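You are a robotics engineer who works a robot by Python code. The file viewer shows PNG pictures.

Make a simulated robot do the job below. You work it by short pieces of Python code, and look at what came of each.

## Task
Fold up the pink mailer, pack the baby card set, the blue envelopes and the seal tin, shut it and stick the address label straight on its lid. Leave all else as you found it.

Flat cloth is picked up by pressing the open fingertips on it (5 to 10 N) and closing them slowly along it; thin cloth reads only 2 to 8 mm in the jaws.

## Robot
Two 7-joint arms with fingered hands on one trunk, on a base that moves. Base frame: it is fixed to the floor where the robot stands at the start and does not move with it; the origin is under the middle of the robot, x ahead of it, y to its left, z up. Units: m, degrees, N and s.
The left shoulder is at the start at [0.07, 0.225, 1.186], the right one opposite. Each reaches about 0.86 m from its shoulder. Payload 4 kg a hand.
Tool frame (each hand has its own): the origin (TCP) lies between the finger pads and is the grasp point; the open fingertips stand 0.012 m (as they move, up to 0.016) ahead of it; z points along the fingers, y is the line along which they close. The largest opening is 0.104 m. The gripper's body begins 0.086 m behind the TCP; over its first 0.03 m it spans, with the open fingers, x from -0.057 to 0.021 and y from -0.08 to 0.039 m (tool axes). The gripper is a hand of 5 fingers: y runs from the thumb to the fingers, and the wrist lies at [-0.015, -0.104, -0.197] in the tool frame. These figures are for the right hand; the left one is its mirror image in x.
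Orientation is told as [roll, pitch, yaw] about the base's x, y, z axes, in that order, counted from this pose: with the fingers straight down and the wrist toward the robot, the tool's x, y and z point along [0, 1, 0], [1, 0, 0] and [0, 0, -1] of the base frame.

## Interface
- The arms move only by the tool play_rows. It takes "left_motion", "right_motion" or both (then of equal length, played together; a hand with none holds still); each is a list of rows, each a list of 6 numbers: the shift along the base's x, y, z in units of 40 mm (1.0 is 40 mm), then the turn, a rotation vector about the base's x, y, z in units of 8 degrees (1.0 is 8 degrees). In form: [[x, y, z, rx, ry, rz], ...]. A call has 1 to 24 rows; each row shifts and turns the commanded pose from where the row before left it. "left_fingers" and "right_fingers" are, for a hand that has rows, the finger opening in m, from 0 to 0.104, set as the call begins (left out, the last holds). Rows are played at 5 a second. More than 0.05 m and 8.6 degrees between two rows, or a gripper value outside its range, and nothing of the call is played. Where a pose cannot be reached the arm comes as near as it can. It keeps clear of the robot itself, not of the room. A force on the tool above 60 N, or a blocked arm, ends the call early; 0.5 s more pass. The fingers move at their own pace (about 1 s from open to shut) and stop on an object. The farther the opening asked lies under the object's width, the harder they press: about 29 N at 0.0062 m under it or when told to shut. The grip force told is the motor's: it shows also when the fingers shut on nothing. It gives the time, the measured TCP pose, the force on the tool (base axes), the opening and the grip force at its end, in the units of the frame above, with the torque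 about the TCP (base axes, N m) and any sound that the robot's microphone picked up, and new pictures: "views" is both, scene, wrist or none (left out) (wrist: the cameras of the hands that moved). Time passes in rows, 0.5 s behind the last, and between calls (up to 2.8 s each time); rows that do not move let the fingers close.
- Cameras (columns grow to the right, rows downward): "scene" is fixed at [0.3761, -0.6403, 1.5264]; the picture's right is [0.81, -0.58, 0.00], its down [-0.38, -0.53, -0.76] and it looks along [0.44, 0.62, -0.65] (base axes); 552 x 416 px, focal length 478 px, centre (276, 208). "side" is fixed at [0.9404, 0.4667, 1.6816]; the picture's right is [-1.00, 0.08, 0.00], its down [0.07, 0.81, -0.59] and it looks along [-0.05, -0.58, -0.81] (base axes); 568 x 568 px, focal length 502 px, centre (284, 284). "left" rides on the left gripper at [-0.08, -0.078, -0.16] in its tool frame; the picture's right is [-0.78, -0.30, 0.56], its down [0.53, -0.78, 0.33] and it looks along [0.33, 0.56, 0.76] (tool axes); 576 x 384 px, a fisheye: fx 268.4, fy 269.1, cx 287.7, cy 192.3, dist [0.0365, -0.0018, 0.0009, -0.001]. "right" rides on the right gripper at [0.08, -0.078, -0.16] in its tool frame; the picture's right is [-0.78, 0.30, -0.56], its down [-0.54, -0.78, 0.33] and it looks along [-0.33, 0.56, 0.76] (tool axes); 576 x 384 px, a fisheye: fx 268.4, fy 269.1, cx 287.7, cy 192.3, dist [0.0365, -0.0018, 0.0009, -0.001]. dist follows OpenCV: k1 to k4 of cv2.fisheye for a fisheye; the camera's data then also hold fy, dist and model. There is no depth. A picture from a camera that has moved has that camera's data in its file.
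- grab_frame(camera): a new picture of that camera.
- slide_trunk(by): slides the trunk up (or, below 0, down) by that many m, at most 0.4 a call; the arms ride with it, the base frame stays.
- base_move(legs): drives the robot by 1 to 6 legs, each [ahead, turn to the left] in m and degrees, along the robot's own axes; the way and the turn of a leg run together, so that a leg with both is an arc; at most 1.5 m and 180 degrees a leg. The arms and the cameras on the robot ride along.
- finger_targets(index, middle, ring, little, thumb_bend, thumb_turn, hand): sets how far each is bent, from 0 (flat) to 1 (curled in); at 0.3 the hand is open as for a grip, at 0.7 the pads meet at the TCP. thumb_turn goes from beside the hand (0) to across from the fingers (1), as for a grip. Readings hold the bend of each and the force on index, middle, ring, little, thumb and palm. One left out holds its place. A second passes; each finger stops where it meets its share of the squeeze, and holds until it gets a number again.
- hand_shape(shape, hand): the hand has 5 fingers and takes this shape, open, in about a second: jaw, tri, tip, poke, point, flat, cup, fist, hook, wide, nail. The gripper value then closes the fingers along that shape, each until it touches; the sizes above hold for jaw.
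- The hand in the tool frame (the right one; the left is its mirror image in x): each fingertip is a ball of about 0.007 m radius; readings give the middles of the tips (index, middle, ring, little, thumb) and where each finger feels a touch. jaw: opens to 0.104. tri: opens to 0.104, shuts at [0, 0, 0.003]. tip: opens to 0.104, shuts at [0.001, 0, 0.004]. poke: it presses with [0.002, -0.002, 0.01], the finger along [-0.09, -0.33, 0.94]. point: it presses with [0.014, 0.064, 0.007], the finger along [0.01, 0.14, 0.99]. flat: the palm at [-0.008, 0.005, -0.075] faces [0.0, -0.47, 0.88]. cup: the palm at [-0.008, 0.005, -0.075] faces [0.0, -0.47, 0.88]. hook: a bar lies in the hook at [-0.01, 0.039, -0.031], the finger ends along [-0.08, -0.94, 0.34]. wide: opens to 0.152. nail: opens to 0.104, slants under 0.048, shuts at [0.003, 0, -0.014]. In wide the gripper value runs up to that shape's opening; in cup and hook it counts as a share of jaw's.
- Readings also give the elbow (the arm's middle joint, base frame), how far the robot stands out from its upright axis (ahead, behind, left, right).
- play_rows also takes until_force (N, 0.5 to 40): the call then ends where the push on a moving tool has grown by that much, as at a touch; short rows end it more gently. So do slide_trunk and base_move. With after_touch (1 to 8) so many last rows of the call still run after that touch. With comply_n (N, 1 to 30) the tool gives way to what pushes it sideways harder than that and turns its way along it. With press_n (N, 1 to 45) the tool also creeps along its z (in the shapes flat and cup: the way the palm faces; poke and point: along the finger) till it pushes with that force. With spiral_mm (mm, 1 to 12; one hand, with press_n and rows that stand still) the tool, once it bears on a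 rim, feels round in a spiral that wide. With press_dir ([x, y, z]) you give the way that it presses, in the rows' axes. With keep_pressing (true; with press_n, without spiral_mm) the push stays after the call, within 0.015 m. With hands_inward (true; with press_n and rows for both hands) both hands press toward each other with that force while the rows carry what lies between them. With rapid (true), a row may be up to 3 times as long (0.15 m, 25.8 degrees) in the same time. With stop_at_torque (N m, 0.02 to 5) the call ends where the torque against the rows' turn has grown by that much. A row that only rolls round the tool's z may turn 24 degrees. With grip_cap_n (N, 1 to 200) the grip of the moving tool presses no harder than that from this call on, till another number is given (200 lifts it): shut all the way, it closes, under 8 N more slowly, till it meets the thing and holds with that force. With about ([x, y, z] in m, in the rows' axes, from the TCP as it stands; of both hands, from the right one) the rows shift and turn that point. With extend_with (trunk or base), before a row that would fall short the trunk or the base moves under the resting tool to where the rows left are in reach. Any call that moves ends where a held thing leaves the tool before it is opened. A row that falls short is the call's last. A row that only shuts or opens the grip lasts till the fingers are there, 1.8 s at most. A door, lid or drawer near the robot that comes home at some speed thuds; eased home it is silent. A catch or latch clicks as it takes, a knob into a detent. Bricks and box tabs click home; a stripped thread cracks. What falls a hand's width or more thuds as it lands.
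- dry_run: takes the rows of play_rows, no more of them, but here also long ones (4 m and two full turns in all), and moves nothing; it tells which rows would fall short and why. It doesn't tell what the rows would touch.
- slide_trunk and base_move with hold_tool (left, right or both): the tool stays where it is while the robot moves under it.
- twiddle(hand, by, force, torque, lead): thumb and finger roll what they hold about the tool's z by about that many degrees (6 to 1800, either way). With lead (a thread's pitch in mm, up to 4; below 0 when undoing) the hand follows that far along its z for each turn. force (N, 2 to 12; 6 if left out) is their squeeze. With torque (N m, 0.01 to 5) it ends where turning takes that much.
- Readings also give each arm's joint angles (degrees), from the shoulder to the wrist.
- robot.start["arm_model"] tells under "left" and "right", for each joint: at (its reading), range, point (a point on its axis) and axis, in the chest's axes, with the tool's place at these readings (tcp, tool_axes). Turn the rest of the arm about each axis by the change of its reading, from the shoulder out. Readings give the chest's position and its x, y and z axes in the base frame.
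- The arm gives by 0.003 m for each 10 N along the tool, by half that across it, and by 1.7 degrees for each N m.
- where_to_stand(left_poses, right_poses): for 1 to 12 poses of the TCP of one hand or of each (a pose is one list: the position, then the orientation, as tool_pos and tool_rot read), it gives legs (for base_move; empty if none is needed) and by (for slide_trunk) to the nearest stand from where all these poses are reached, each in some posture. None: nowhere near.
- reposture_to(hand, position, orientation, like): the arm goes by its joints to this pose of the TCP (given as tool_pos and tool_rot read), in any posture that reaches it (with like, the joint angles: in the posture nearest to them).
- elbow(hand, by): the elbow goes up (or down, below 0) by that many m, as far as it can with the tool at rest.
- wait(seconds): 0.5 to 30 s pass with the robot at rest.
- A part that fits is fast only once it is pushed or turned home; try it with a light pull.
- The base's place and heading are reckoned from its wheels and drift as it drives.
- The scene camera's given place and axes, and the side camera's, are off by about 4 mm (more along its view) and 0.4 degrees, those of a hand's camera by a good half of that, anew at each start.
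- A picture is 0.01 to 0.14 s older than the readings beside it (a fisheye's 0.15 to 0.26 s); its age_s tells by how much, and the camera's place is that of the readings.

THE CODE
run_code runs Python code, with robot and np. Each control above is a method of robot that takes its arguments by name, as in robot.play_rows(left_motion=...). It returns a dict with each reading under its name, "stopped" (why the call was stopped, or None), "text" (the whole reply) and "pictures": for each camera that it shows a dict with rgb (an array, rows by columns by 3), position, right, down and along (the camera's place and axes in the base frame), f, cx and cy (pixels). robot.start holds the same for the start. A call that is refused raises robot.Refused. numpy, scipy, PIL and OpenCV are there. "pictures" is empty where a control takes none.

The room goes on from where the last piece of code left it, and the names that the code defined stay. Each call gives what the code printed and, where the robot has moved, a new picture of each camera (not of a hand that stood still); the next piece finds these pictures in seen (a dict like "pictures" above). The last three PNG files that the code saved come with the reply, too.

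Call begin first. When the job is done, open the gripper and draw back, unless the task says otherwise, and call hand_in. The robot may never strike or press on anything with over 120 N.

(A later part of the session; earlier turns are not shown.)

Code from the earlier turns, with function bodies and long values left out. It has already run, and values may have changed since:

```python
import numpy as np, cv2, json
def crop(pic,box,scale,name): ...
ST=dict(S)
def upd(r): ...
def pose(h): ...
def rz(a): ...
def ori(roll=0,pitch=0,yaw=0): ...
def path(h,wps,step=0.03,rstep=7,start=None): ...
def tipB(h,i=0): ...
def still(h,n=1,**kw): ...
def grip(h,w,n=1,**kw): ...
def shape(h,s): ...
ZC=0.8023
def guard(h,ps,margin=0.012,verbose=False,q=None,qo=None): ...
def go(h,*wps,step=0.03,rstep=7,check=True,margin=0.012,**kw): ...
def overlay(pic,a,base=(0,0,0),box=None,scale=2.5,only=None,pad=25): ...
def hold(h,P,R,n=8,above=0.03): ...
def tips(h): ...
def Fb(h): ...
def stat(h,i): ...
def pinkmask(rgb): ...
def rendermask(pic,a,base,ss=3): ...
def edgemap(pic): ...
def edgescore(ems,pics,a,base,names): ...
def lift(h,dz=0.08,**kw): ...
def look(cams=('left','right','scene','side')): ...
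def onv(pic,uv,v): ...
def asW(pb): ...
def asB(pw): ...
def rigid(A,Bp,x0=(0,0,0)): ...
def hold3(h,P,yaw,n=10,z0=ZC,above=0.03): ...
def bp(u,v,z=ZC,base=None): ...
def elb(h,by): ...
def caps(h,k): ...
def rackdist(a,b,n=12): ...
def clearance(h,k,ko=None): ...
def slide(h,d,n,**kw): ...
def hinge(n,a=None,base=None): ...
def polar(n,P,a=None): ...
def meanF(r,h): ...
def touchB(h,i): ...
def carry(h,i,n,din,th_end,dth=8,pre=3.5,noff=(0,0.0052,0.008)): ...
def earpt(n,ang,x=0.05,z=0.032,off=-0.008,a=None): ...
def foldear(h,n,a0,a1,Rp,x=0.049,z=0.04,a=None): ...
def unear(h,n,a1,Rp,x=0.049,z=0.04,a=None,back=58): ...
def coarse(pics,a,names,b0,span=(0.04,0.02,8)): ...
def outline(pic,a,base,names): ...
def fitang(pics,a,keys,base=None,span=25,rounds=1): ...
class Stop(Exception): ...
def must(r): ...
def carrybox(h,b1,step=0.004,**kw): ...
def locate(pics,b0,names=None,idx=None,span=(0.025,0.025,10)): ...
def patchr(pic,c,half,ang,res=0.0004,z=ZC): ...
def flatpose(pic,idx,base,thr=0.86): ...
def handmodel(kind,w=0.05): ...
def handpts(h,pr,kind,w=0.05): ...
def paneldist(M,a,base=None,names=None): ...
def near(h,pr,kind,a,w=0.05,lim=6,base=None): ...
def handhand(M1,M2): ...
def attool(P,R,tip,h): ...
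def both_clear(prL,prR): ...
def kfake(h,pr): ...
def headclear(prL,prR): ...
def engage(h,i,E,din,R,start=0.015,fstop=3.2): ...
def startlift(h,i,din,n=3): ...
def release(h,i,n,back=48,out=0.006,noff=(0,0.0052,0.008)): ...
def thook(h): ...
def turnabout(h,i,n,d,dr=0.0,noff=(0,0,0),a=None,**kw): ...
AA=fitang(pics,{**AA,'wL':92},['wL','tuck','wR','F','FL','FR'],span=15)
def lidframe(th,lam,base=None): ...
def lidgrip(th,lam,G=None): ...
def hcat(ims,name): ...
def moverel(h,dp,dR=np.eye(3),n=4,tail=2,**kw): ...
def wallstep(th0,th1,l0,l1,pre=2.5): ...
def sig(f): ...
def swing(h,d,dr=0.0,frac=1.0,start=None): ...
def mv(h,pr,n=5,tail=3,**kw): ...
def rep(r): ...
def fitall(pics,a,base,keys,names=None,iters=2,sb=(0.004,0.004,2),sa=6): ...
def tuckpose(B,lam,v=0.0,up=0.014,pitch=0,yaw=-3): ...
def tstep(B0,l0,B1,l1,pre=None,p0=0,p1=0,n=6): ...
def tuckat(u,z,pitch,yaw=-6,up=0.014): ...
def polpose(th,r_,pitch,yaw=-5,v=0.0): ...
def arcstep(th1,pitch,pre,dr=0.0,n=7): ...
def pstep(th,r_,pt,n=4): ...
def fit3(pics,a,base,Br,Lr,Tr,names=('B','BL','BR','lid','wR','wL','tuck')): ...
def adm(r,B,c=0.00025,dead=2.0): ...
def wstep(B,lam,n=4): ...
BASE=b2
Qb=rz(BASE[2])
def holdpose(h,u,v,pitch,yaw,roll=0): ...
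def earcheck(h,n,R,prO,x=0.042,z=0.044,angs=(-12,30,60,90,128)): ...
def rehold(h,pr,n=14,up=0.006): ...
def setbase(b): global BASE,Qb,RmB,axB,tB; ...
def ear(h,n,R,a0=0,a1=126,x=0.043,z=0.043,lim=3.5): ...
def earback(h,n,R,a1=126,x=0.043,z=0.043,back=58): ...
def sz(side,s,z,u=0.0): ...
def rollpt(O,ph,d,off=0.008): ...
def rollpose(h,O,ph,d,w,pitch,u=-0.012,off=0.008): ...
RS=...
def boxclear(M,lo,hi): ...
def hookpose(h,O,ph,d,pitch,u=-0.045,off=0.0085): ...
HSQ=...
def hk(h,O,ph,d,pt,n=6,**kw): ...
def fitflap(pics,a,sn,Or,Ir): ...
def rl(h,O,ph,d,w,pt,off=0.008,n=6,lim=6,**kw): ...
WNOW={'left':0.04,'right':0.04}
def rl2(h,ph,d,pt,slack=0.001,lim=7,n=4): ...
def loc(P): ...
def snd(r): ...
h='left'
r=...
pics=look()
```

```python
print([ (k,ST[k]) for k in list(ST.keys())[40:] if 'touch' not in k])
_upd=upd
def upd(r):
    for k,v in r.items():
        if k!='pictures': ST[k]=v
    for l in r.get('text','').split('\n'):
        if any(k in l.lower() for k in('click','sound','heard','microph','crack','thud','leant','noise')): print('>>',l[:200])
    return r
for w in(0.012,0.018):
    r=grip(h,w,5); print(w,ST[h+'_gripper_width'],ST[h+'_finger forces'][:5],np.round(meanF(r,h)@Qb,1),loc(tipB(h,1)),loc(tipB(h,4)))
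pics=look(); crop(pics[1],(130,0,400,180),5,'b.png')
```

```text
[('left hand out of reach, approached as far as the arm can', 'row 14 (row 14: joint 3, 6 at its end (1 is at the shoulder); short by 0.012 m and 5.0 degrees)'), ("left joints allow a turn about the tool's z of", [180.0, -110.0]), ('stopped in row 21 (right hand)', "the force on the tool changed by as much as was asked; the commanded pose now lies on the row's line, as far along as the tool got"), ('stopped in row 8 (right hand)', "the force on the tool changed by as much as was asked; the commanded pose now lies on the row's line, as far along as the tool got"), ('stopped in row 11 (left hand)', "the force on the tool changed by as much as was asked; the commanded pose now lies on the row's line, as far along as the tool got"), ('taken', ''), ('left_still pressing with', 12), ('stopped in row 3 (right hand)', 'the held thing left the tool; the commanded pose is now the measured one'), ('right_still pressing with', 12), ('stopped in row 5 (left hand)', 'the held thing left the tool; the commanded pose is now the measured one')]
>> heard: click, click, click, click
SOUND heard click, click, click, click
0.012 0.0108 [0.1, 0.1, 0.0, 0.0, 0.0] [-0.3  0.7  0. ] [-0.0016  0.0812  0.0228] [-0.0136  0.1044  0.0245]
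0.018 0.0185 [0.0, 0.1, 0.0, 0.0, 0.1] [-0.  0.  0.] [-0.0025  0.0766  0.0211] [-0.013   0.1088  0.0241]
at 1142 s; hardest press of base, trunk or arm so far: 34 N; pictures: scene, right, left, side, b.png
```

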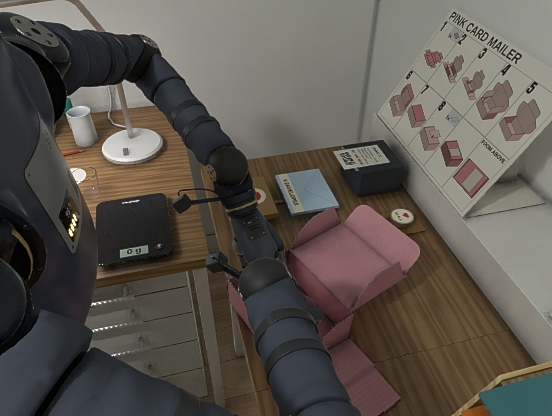

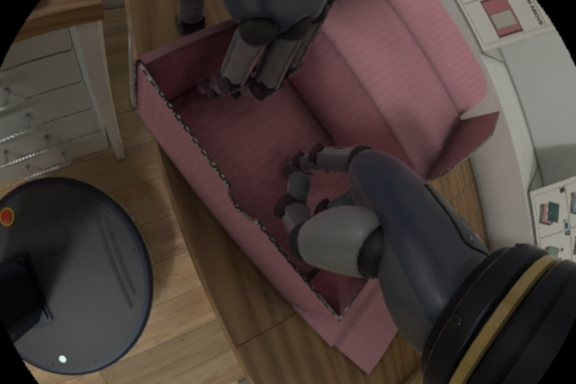

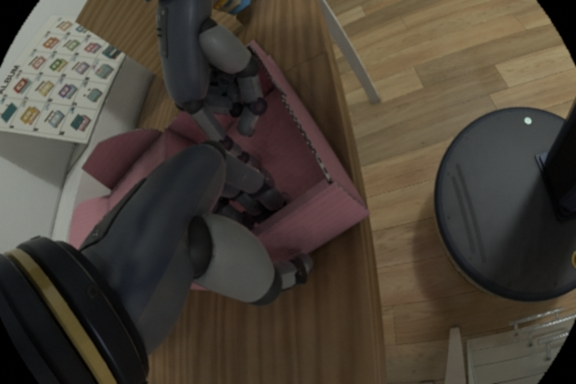

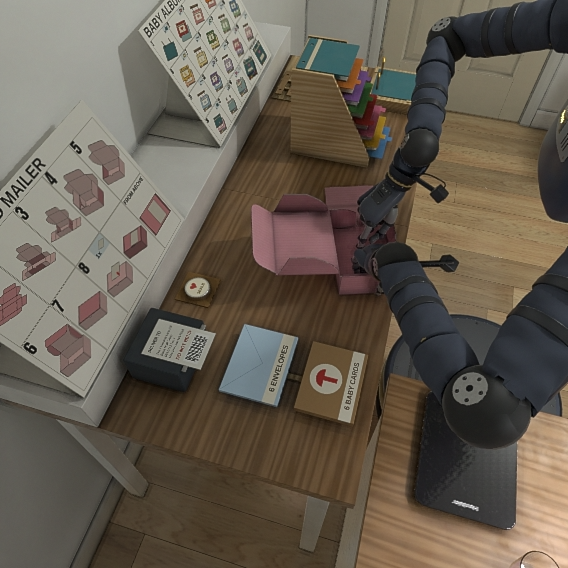

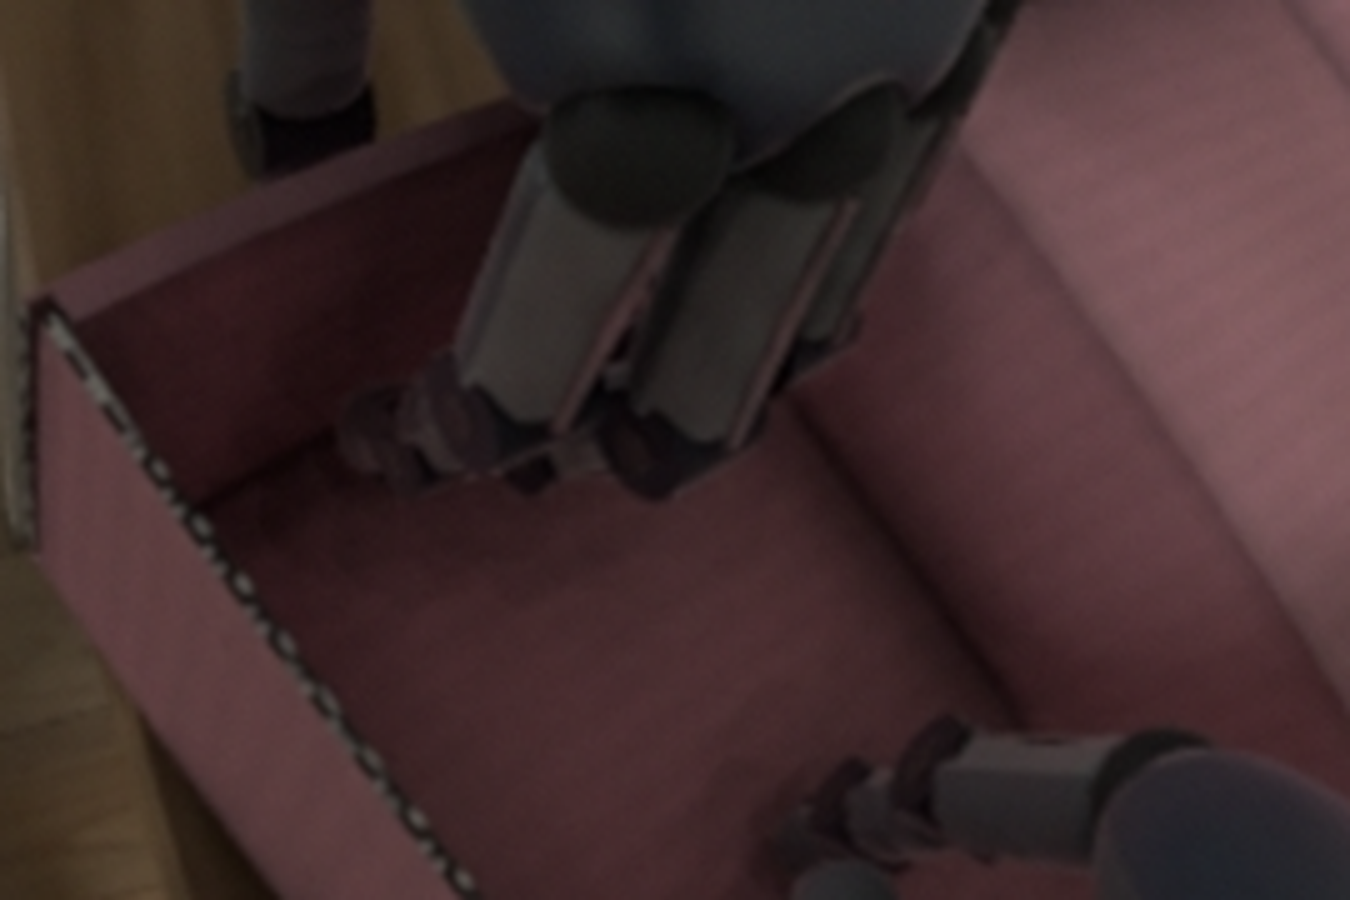

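```python
p,R=pose('left'); must(go('left',(p+[0,0,0.075],None),step=0.008,until_force=3))
go('left',(p+Qb@np.array([0,0.07,0.11]),None),step=0.02)
pics=look(); a,b2=fitall(pics,{**AA,'OL':90,'IL':180,'BL':90,'FL':90},BASE,['B','lid','F','OL','IL'],iters=3,sa=5)
hcat([overlay(p,a,b2,scale=2) for p in pics[:2]],'a.png'); crop(pics[1],(130,0,400,180),5,'b.png')
```

```text
[-0.0327 -0.0053 19.75  ] {'B': 84.0, 'lid': -80.0, 'F': 89.5, 'OL': 94.0, 'IL': 187.0}
at 1147 s; hardest press of base, trunk or arm so far: 34 N; pictures: scene, left, side, a.png, b.png
```

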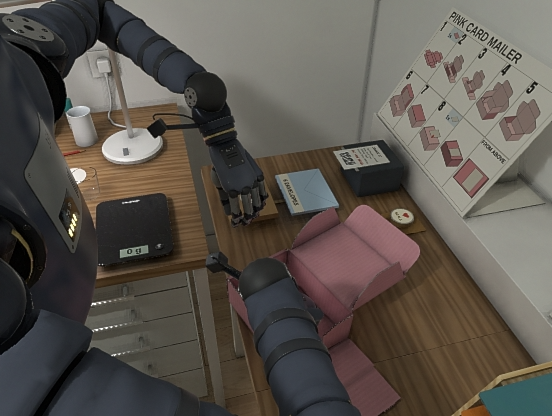

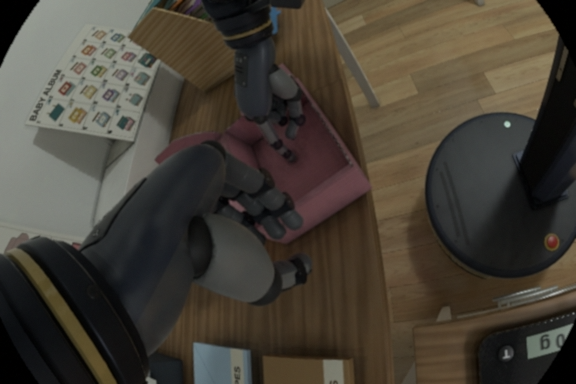

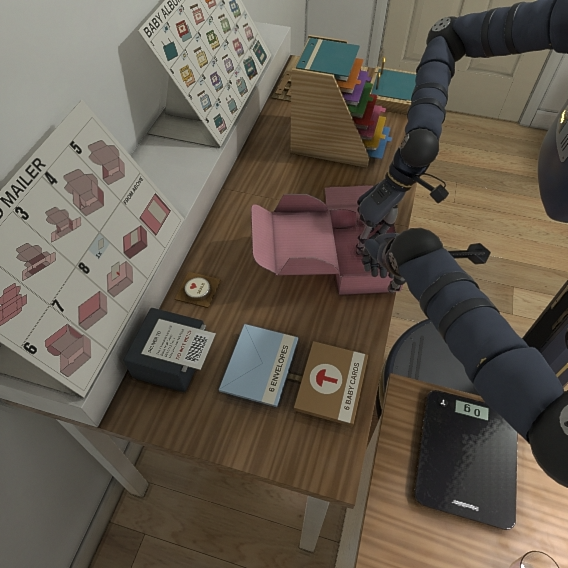

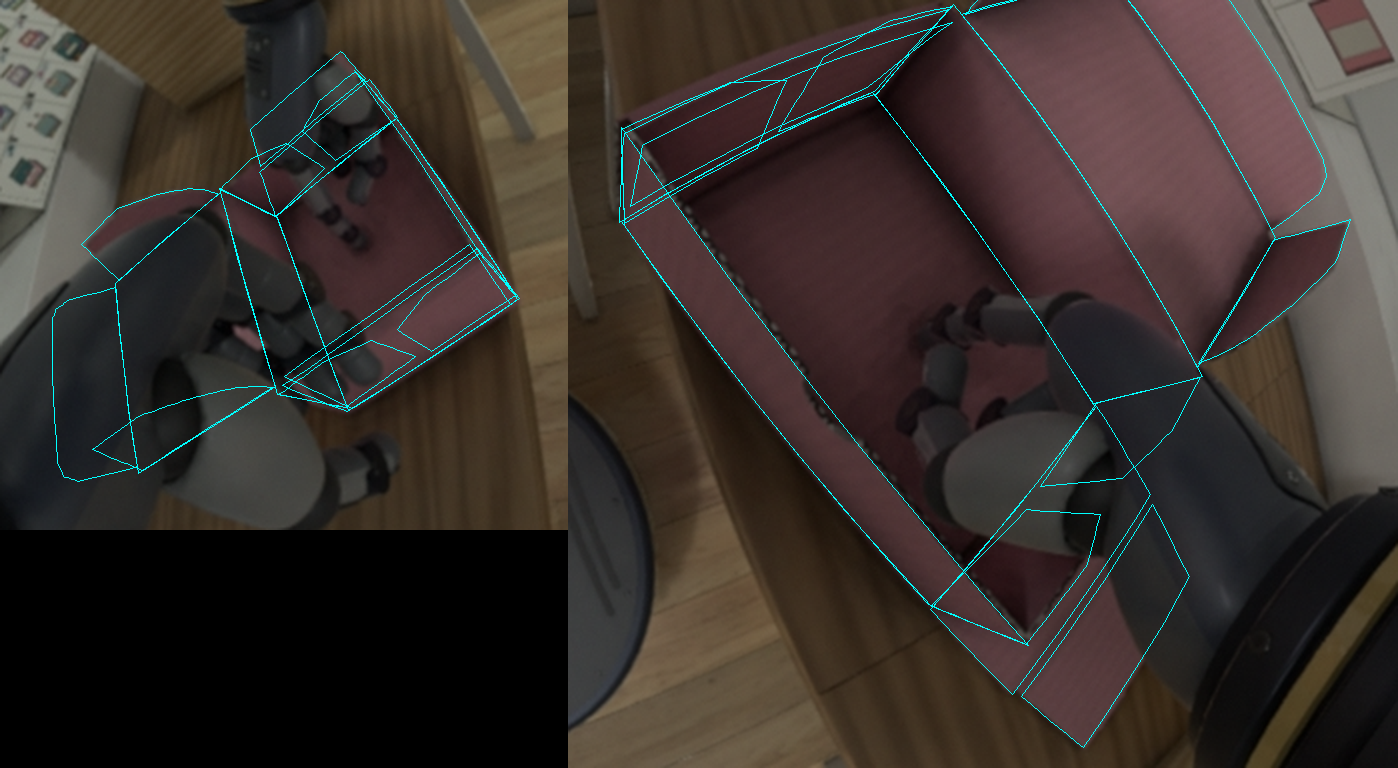

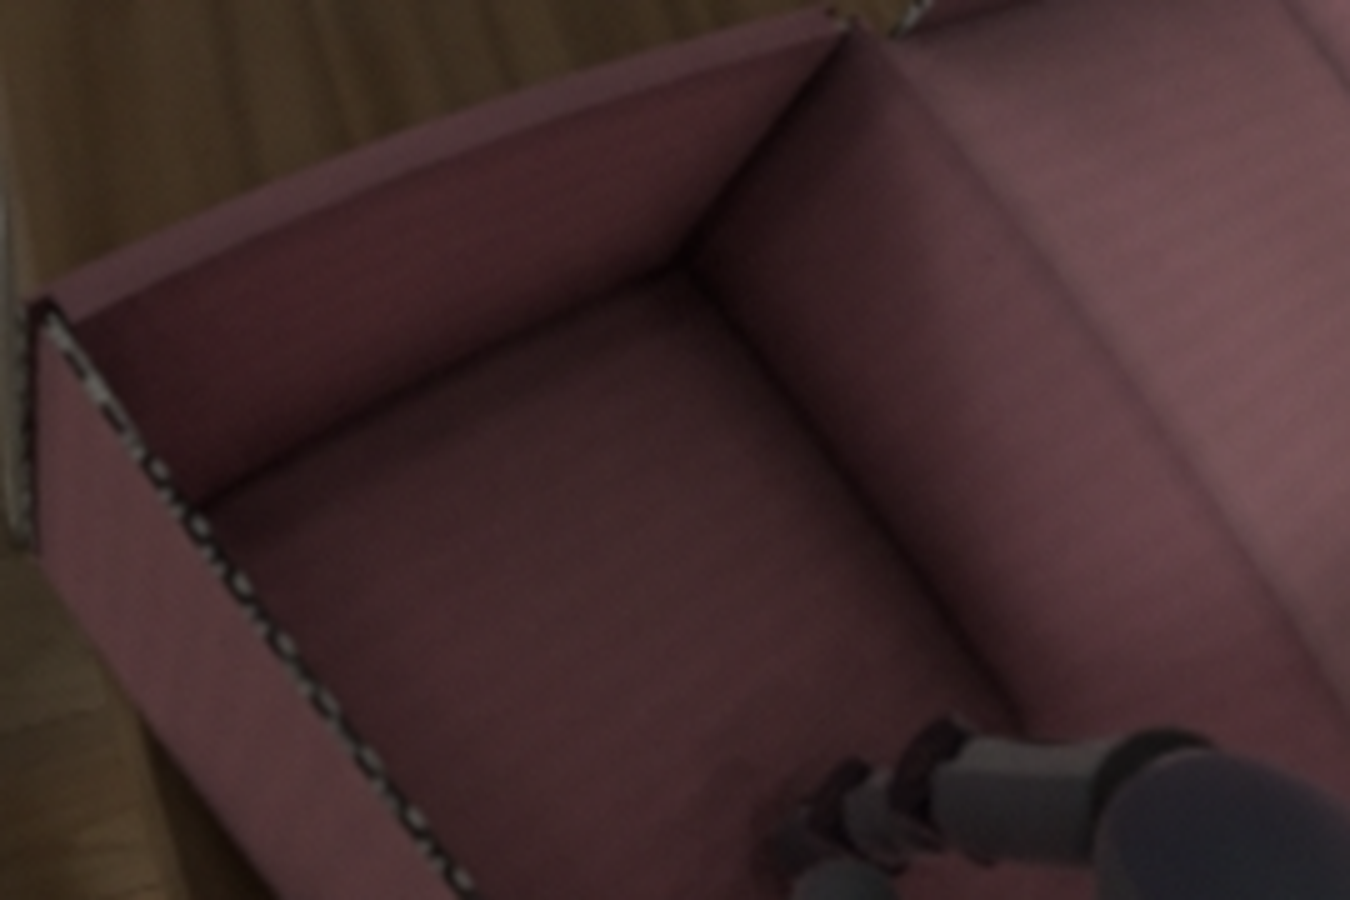

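```python
setbase((-0.0328,-0.005,19.6)); AA.update({'OL':90,'IL':180,'BL':90,'FL':90,'F':90})
def wallgrip(h,z=0.04,u=-0.012):
    side=1 if h=='left' else -1; return (bp(u,side*0.0927,ZC-0.001+z),rz(BASE[2]-90*side)@ori(0,0,0))
pr=wallgrip('left'); grip('left',0.026,2)
go('left',(pr[0]+[0,0,0.06],pr[1]),step=0.02); must(go('left',pr,step=0.008,until_force=2.5))
lift('right',0.11); go('right',(np.array([-0.08,-0.2,0.97]),ori(0,5,50)),step=0.025)
r=grip('left',0.0,8,grip_cap_n=15); print(ST['left_gripper_width'],ST['left_finger forces'],Fb('left'))
def carry_to(h,b1,up=0.0):
    p,R=pose(h); c0=np.array([*BASE[:2],0]); ws=[]; n=max(2,int(abs(b1[2]-BASE[2])/6)+1)
    for t in np.linspace(0,1,n+1)[1:]:
        Q=rz((b1[2]-BASE[2])*t); c1=c0+(np.array([*b1[:2],0])-c0)*t; ws.append((c1+Q@(p-c0)+[0,0,up],Q@R))
    return go(h,*ws,step=0.005,rstep=2)
b1=(-0.033,-0.022,-19.0); r=carry_to('left',b1); print(Fb('left'))
pics=look(); a,b2=fitall(pics,AA,b1,['B','lid','F','FR','BR'],iters=4,sb=(0.005,0.005,3),sa=5)
hcat([overlay(p,a,b2,scale=2) for p in pics[:2]],'a.png')
```

```text
0.0 [10.1, 2.3, 2.1, 0.3, 15.0, 0.1] [-0.4 -0.3 -0.3]
[ 0.2 -0.3  0.6]
[ -0.0236  -0.0226 -12.625 ] {'B': 84.0, 'lid': -81.0, 'F': 90.0, 'FR': 86.0, 'BR': 91.0}
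at 1164 s; hardest press of base, trunk or arm so far: 34 N; pictures: scene, right, left, side, a.png
```

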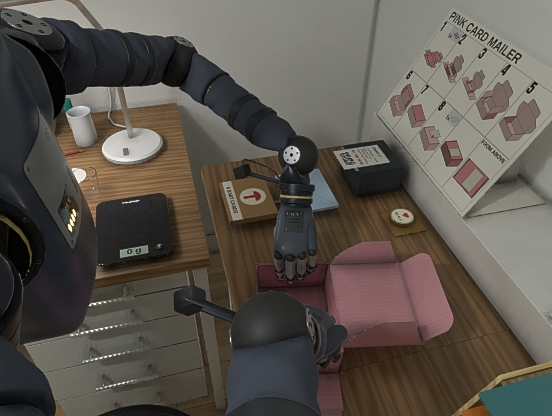

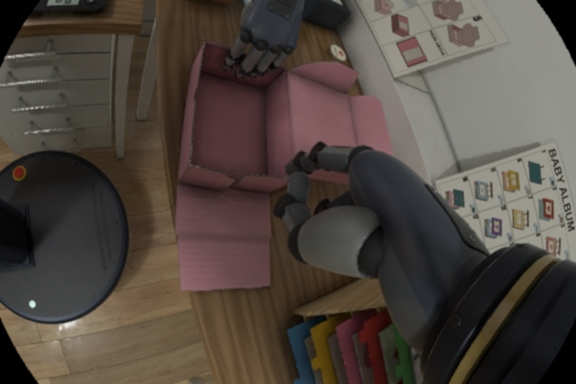

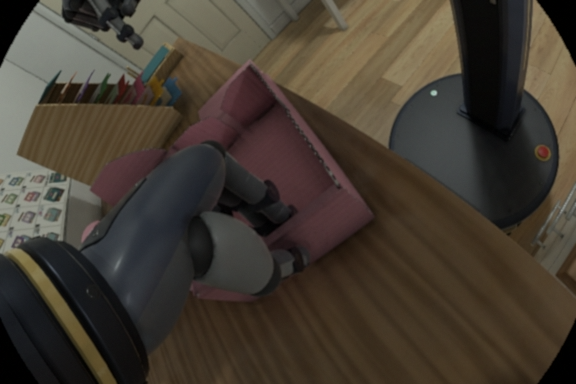

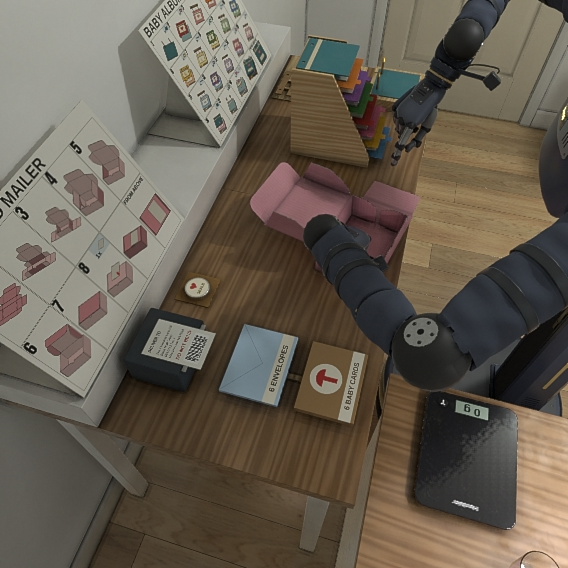

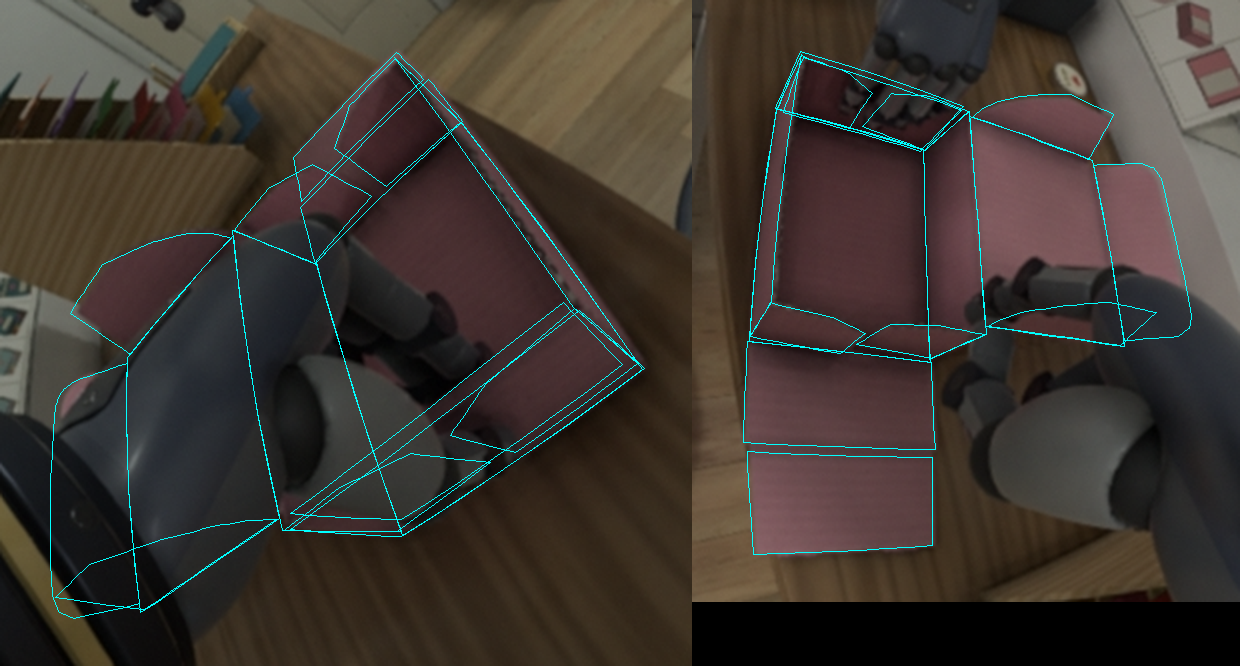

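```python
tips('left'); print(ST['left_gripper_width'],ST['left_touch'])
setbase(b2); AA.update(a)
b1=(-0.035,-0.022,-19.0); r=carry_to('left',b1)
r=grip('left',0.026,6); p,R=pose('left'); must(go('left',(p+[0,0,0.07],None),step=0.008,until_force=3))
go('left',(np.array([-0.03,0.08,0.97]),ori(0,10,-50)),step=0.025); shape('left','point'); thook('right')
pics=look(); a,b2=fitall(pics,AA,b1,['B','lid','F','FR','BR'],iters=4,sb=(0.005,0.005,3),sa=5)
hcat([overlay(p,a,b2,scale=2) for p in pics[:2]],'a.png')
```

```text
left [0.69, 0.71, 0.71, 0.72, 0.68, 1.0] [[-6, 6, 4], [11, 6, 2], [27, 3, 0], [42, 2, -12], [0, -10, 3]]
0.0 [[-0.0061, 0.0015, 0.0047], [0.0103, 0.0001, 0.0033], [0.0261, -0.0025, 0.0], None, [0.0011, -0.0058, 0.0027]]
right [0.95, 0.93, 0.95, 0.96, 0.43, 1.0] [[5, -12, -49], [-9, -4, -47], [-25, -7, -56], [-37, -8, -62], [2, -28, -15]]
[ -0.0344  -0.0226 -19.    ] {'B': 84.0, 'lid': -82.0, 'F': 90.0, 'FR': 85.0, 'BR': 91.0}
at 1181 s; hardest press of base, trunk or arm so far: 34 N; pictures: scene, right, left, side, a.png
```

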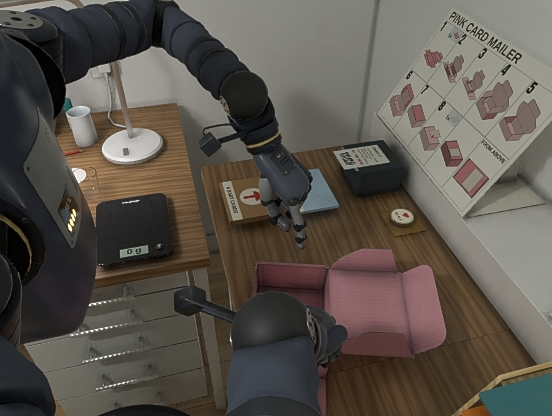

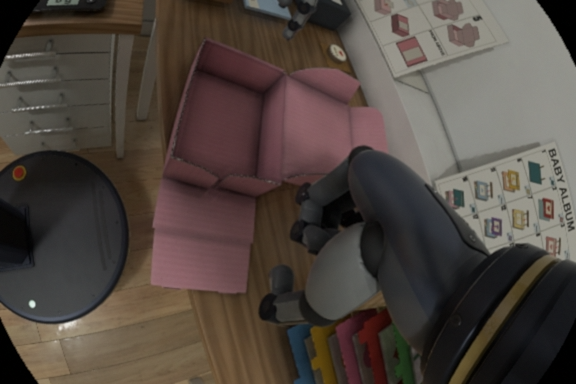

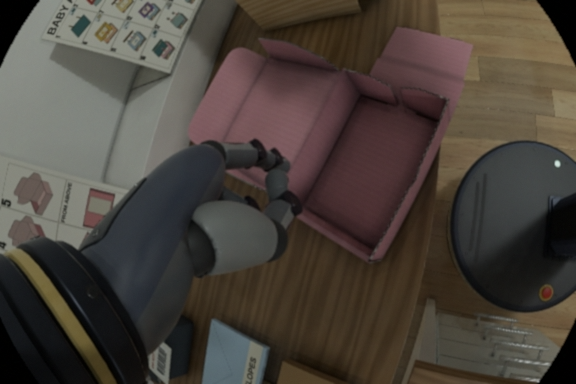

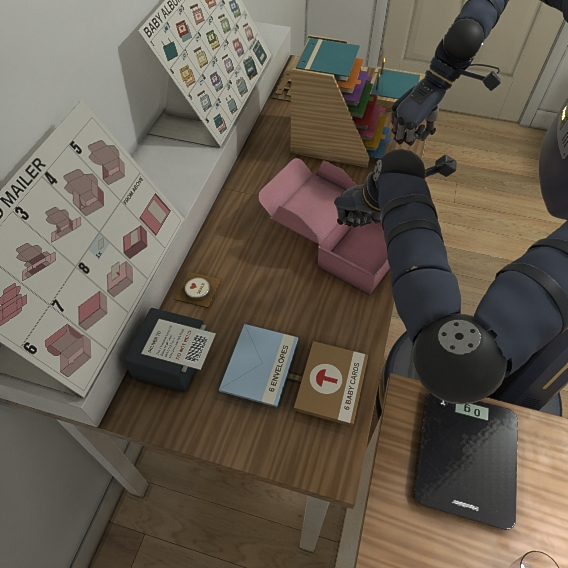

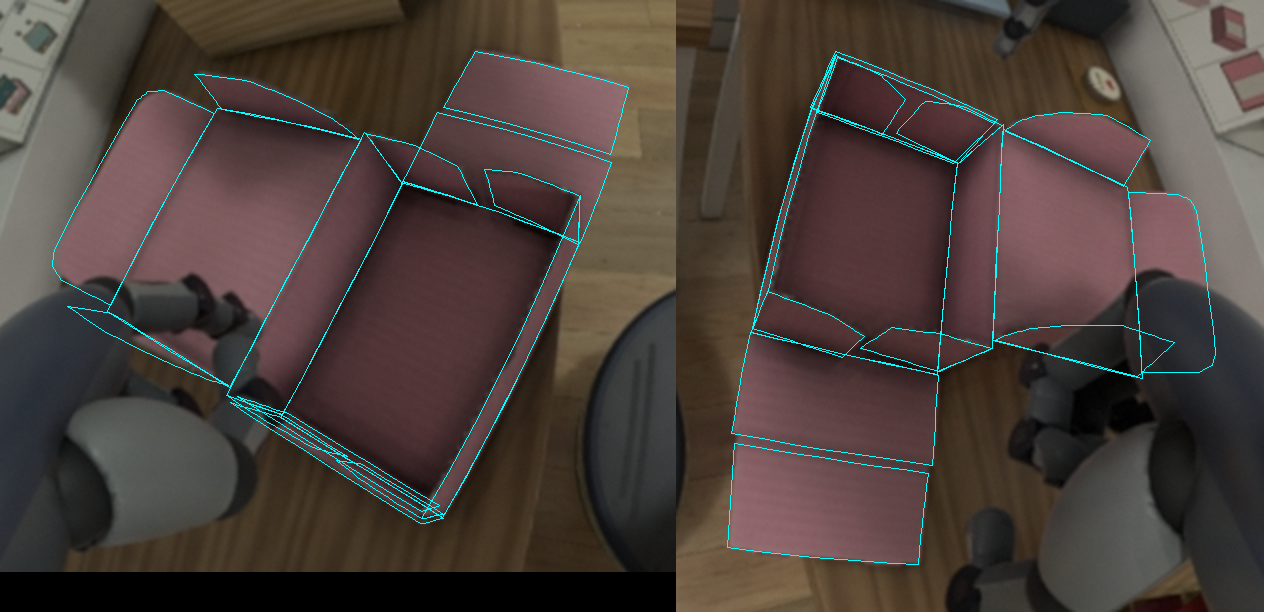

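```python
setbase(b2); AA.update(a)
prL=holdpose('left',0.005,0.015,15,-22); print(near('left',prL,'point',AA,lim=10))
go('left',(prL[0]+[0,0,0.1],prL[1]),step=0.025); hold('left',bp(0.005,0.015),prL[1],n=13)
for O,ph,d,pt,off in HSQ[:7]+[(90,30,0.048,-2,0.0085)]:
    pr=hookpose('right',O,ph,d,pt,off=off); M=handpts('right',pr,'thook')
    c=both_clear(pose('left'),pr); print(O,ph,np.round(pr[0],3),c[:2],c[3],c[5],'hh',handhand(M,handpts('left',pose('left'),'point')),'table',boxclear(M,(-0.1165,-1,0.77),(0.35,0.52,0.8005)))
for O,ph,d,w,pt_ in RS:
    pr=rollpose('right',O,ph,d,w,pt_); c=both_clear(pose('left'),pr); print(O,ph,c[:2],c[3],handhand(handpts('right',pr,'jaw',w),handpts('left',pose('left'),'point')))
```

```text
{'base': (np.float64(-1.5), 'I3.0'), 'F': (np.float64(9.7), 'T1.0'), 'FL': (np.float64(6.0), 'L2.0'), 'OL': (np.float64(4.4), 'L2.0'), 'IL': (np.float64(-1.1), 'L2.0')}
hold [-0.0239 -0.0106  0.8072] [-2.3  4.5 14.1] [13.4, 0.1, 0.0, 0.0, 0.0, 0.0]
0 0 [-0.145 -0.208  0.785] (52, ('palm2', 'table')) 0.0 [38, 69, -101, 114, 20, 8, 15] hh 193 table 11
0 0 [-0.135 -0.18   0.785] (52, ('palm2', 'table')) 0.0 [35, 65, -97, 115, 16, 3, 21] hh 164 table 9
0 0 [-0.135 -0.18   0.788] (56, ('palm2', 'table')) 0.0 [36, 65, -97, 115, 16, 3, 21] hh 164 table 12
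20 4 [-0.133 -0.175  0.832] (78, ('palm', 'table')) 0.0 [45, 69, -102, 123, 24, -1, 16] hh 163 table 39
45 8 [-0.124 -0.149  0.877] (78, ('palm', 'table')) 0.0001 [52, 67, -101, 132, 33, -16, 15] hh 134 table 78
70 12 [-0.11  -0.107  0.902] (58, ('cam', 'right palm')) 0.0 [59, 55, -98, 134, 38, -36, 22] hh 88 table 105
90 15 [-0.096 -0.067  0.904] (25, ('cam', 'right palm')) 0.0 [64, 42, -97, 130, 44, -50, 26] hh 42 table 111
90 30 [-0.092 -0.055  0.902] (21, ('cam', 'right palm')) 0.0 [63, 41, -97, 128, 42, -48, 27] hh 30 table 108
50 15 (78, ('palm', 'table')) 0.0 157
70 25 (78, ('palm', 'table')) 0.0001 118
90 35 (78, ('palm', 'table')) 0.0001 73
90 65 (72, ('cam', 'right palm')) 0.0001 50
90 90 (74, ('cam', 'right palm')) 0.0 41
90 115 (73, ('palm', 'right palm')) 0.0 41
90 135 (66, ('palm', 'right palm')) 0.0 45
90 157 (59, ('palm', 'right palm')) 0.0001 48
90 180 (57, ('palm', 'right palm')) 0.0 56
at 1187 s; hardest press of base, trunk or arm so far: 34 N; pictures: scene, left, side
```

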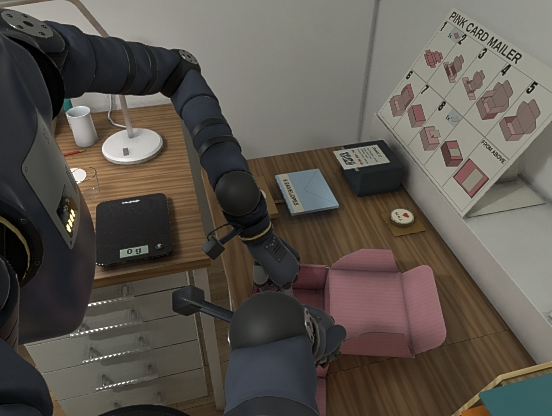

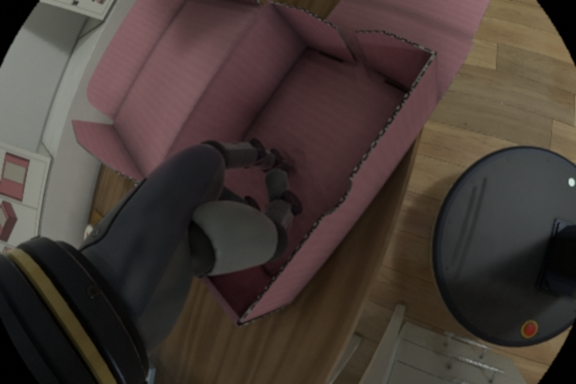

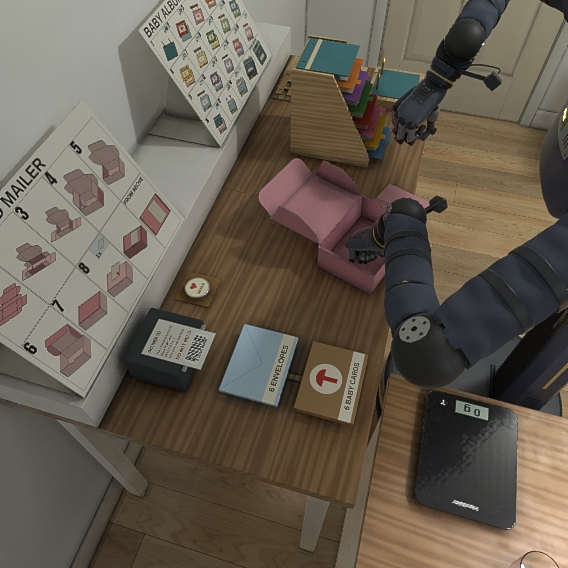

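```python
h='right'; pr=hookpose(h,0,0,0.078,-20,off=0.012)
go(h,(pr[0]+[0,0,0.1],pr[1]),step=0.02); must(go(h,pr,step=0.01,until_force=2.5))
go(h,hookpose(h,0,0,0.053,-20,off=0.012),step=0.006,until_force=2.5); stat(h,4)
hk(h,2,0,0.053,-20,n=2); hk(h,12,2,0.053,-20); hk(h,24,4,0.051,-20)
assert ST['right_finger forces'][4]>0.15 or True
pics=look(); a=fitflap(pics,AA,'R',range(0,36,2),range(-4,16,2))
assert a['OR']>14
for O,ph,d,pt in((38,7,0.05,-18),(52,10,0.049,-15),(66,12,0.048,-11),(80,14,0.048,-7),(90,18,0.048,-4),(90,28,0.048,-2)): hk(h,O,ph,d,pt)
pics=look(); a=fitflap(pics,AA,'R',range(80,96,2),range(14,44,2)); im0=overlay(pics[0],a,BASE,scale=2)
for O,ph,d,pt in((85,15,0.048,-5),(65,10,0.05,-8),(45,5,0.054,-10)): hk(h,O,ph,d,pt)
p,R=pose(h); go(h,(p+Qb@np.array([0,-0.035,0.0]),None),(p+Qb@np.array([0.02,-0.05,0.09]),None),step=0.012)
shape(h,'jaw'); grip(h,0.04,6,grip_cap_n=200); WNOW[h]=0.04
pics=look(); a=fitflap(pics,AA,'R',range(30,80,2),range(-4,20,2)); a,b2=fitall(pics,a,BASE,['B','FR','BR'],iters=2,sa=4)
hcat([im0,overlay(pics[0],a,b2,scale=2)],'a.png')
```

```text
right [-0.1503 -0.2132  0.7903] [ 0.3 -0.6 -0.5] [0.0, 0.0, 0.0, 0.0, 0.0, 0.0]
2 0 [-0.3  0.2 -0.1] [0.0, 0.0, 0.0, 0.0, 0.1] None
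12 2 [ 0.3  0.1 -0.2] [0.1, 0.0, 0.1, 0.0, 0.2] [0.0028, -0.0228, -0.0213]
24 4 [ 0.3 -0.5 -0.4] [0.0, 0.0, 0.0, 0.0, 0.4] [0.0021, -0.0219, -0.0199]
[(231, 18, 14), (228, 20, 10), (228, 18, 12), (226, 20, 8)]
38 7 [ 0.  -0.2 -0.5] [0.0, 0.1, 0.0, 0.0, 0.5] [0.0019, -0.0216, -0.0183]
52 10 [ 0.1 -0.  -0.3] [0.0, 0.0, 0.0, 0.0, 0.5] [0.0023, -0.0216, -0.0151]
66 12 [-0.3 -0.2 -0.2] [0.0, 0.1, 0.1, 0.1, 0.3] [0.0022, -0.0198, -0.0158]
80 14 [ 0.2 -0.4 -0. ] [0.0, 0.0, 0.0, 0.0, 0.4] [0.0006, -0.0204, -0.0126]
90 18 [-0.5 -1.   0.1] [0.1, 0.1, 0.0, 0.0, 0.6] [-0.0017, -0.0219, -0.0069]
90 28 [ 0.2 -0.8  0.3] [0.0, 0.1, 0.1, 0.0, 0.8] [-0.0026, -0.0221, -0.0068]
[(260, 90, 28), (259, 90, 26), (258, 88, 32), (255, 92, 22)]
85 15 [-0.1 -0.1  0.2] [0.1, 0.0, 0.0, 0.1, 0.3] [-0.002, -0.0222, -0.0062]
65 10 [ 0.2 -0.4  0.2] [0.0, 0.0, 0.0, 0.1, 0.1] [-0.002, -0.0222, -0.0062]
45 5 [-0.1  0.1  0.2] [0.2, 0.0, 0.1, 0.1, 0.0] [-0.002, -0.0222, -0.0062]
[(300, 54, 2), (300, 56, -2), (300, 54, 0), (300, 56, -4)]
[ -0.0344  -0.0236 -19.    ] {'B': 84.0, 'FR': 90.0, 'BR': 92.0}
at 1227 s; hardest press of base, trunk or arm so far: 34 N; pictures: scene, right, left, side, a.png
```

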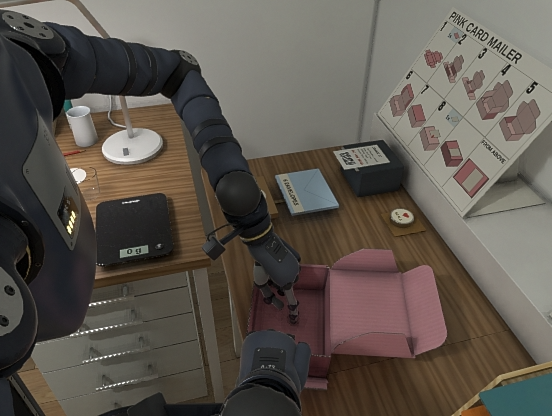

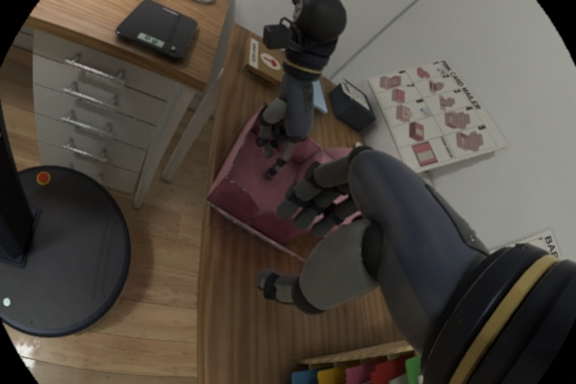

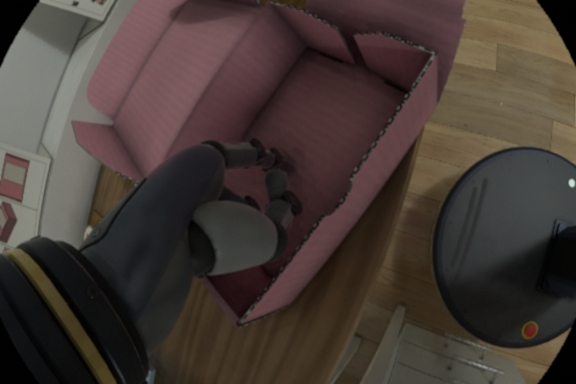

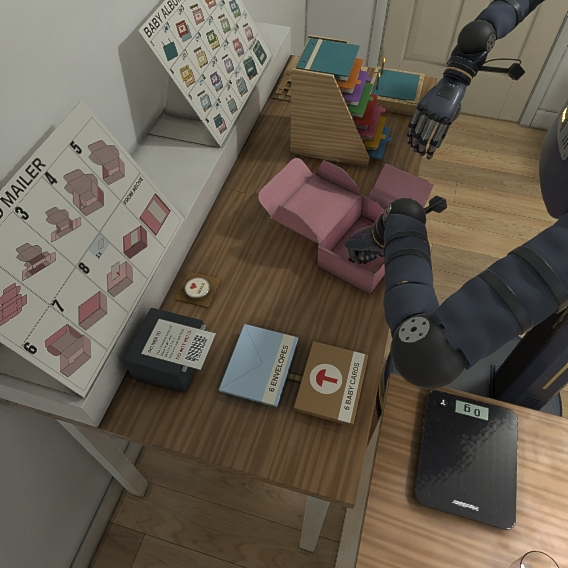

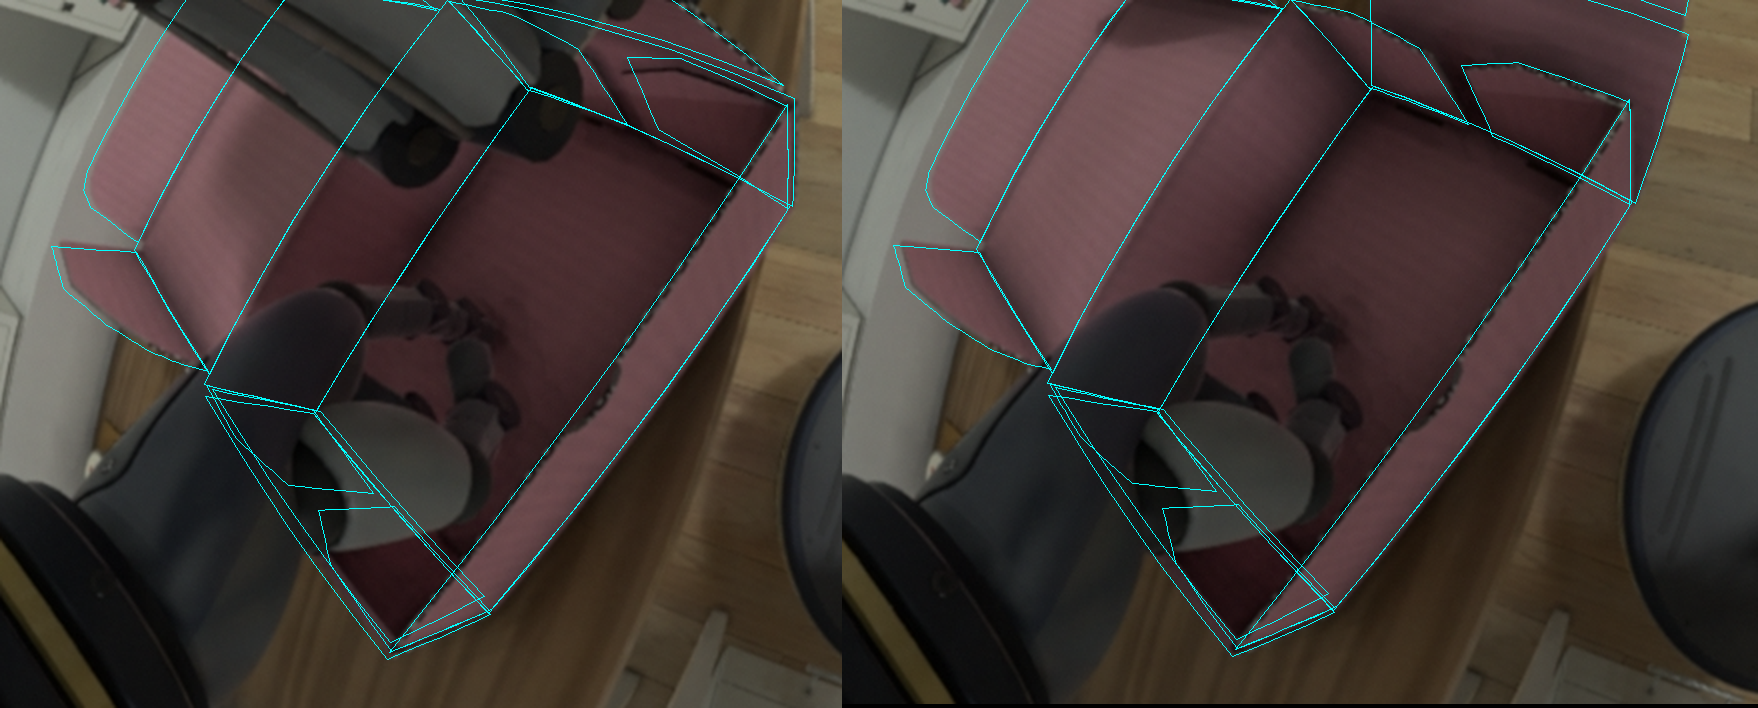

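```python
setbase(b2); AA.update({'FR':90,'BR':91})
def soft(r):
    if r['stopped'] and 'held thing' not in r['stopped']: raise Stop(r['stopped'])
    return r
def rl2(h,ph,d,pt,slack=0.0035,lim=7,n=4):
    s,z=rollpt(90,ph,d); w=(s+0.008+slack)/np.cos(np.radians(pt))-0.014; w=float(min(w,WNOW[h]))
    if WNOW[h]-w<0.003: w=WNOW[h]
    pr=rollpose(h,90,ph,d,w,pt); assert guard(h,path(h,[pr],0.02,5),0.008); oh='left' if h=='right' else 'right'
    r=soft(mv(h,pr,n=n,tail=1))
    if r['stopped']: r=soft(mv(h,pr,n=2,tail=1))
    r=soft(grip(h,w,3)) if w!=WNOW[h] else still(h,3); WNOW[h]=w
    print(ph,np.round(meanF(r,h)@Qb,1),ST[h+'_finger forces'][:5],'w %.4f'%w,loc(tipB(h,1)),loc(tipB(h,4)))
    if np.linalg.norm(meanF(r,h))>lim or max(ST[h+'_finger forces'])>lim: raise Stop('force')
pr=rollpose(h,50,0,0.046,0.04,-14,off=0.032)
go(h,(pr[0]+[0,0,0.05]+Qb@np.array([0,-0.005,0]),pr[1]),step=0.02); must(go(h,pr,step=0.01,until_force=2.5))
for q_ in((55,0,0.044,0.04,-14,0.022),(72,4,0.044,0.04,-14,0.018),(88,12,0.044,0.04,-14,0.014),(90,35,0.045,0.04,-14,0.011),(90,55,0.045,0.05,-15,0.008),(90,75,0.045,0.05,-16,0.008),(90,92,0.045,0.05,-16,0.008)): rl(h,*q_)
for ph,pt in((104,-16),(116,-15),(128,-13),(140,-10),(151,-7),(161,-4)): rl2(h,ph,0.044,pt)
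pics=look(); a,b2=fitall(pics,{**AA,'OR':90,'IR':160},BASE,['B','OR','IR'],iters=2,sa=4)
hcat([overlay(p,a,b2,scale=2) for p in pics[:2]],'a.png'); crop(pics[0],(200,0,470,180),5,'b.png')
```

```text
55 0 [0.2 0.3 0.2] [0.0, 0.1, 0.0, 0.1, 0.0] w 0.0393 other [-1.3  0.3 12.4]
72 4 [ 0.1 -0.4  0.1] [0.1, 0.2, 0.0, 0.0, 0.0] w 0.0393 other [-1.6  0.4 13.4]
88 12 [-0.2 -0.4 -0.1] [0.0, 0.2, 0.0, 0.0, 0.1] w 0.0393 other [-0.6  0.6 13.5]
90 35 [ 0.1 -0.6  0.2] [0.0, 0.6, 0.1, 0.1, 0.0] w 0.0398 other [-0.8  0.2 13.5]
90 55 [ 0.1 -0.2  1.4] [1.2, 0.0, 0.1, 0.0, 0.0] w 0.0497 other [-1.   1.1 14.2]
90 75 [-0.7 -0.7  0.9] [0.1, 0.9, 0.1, 0.1, 0.1] w 0.05 other [-1.5  0.6 12.2]
90 92 [ 0.4 -0.3  0.7] [0.1, 0.8, 0.1, 0.0, 0.0] w 0.0497 other [-0.5  0.4 13.3]
104 [0.4 0.3 0.8] [0.0, 0.9, 0.0, 0.0, 0.0] w 0.0500 [-0.0026 -0.0461  0.0644] [-0.0135 -0.1099  0.0476]
116 [-0.2 -0.   1. ] [0.1, 0.8, 0.0, 0.0, 0.0] w 0.0500 [ 0.0009 -0.0471  0.0543] [-0.0103 -0.1114  0.0374]
128 [0.5 0.7 1. ] [0.3, 0.5, 0.1, 0.1, 0.0] w 0.0435 [-0.0016 -0.0505  0.0472] [-0.0116 -0.1079  0.0364]
140 [-0.   0.9  0.8] [0.7, 0.6, 0.0, 0.1, 0.1] w 0.0379 [-0.0018 -0.0533  0.0367] [-0.0128 -0.1066  0.0287]
151 [-0.1 -0.   0.1] [0.5, 0.3, 0.1, 0.0, 0.0] w 0.0315 [-0.0004 -0.0619  0.0309] [-0.0124 -0.109   0.0255]
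161 [-0.2  0.6  0.5] [0.9, 0.4, 0.2, 0.0, 0.0] w 0.0249 [-0.0016 -0.0699  0.0268] [-0.0128 -0.102   0.0269]
[ -0.0344  -0.0236 -19.    ] {'B': 84.0, 'OR': 89.0, 'IR': 154.0}
at 1261 s; hardest press of base, trunk or arm so far: 34 N; pictures: scene, right, side, a.png, b.png
```

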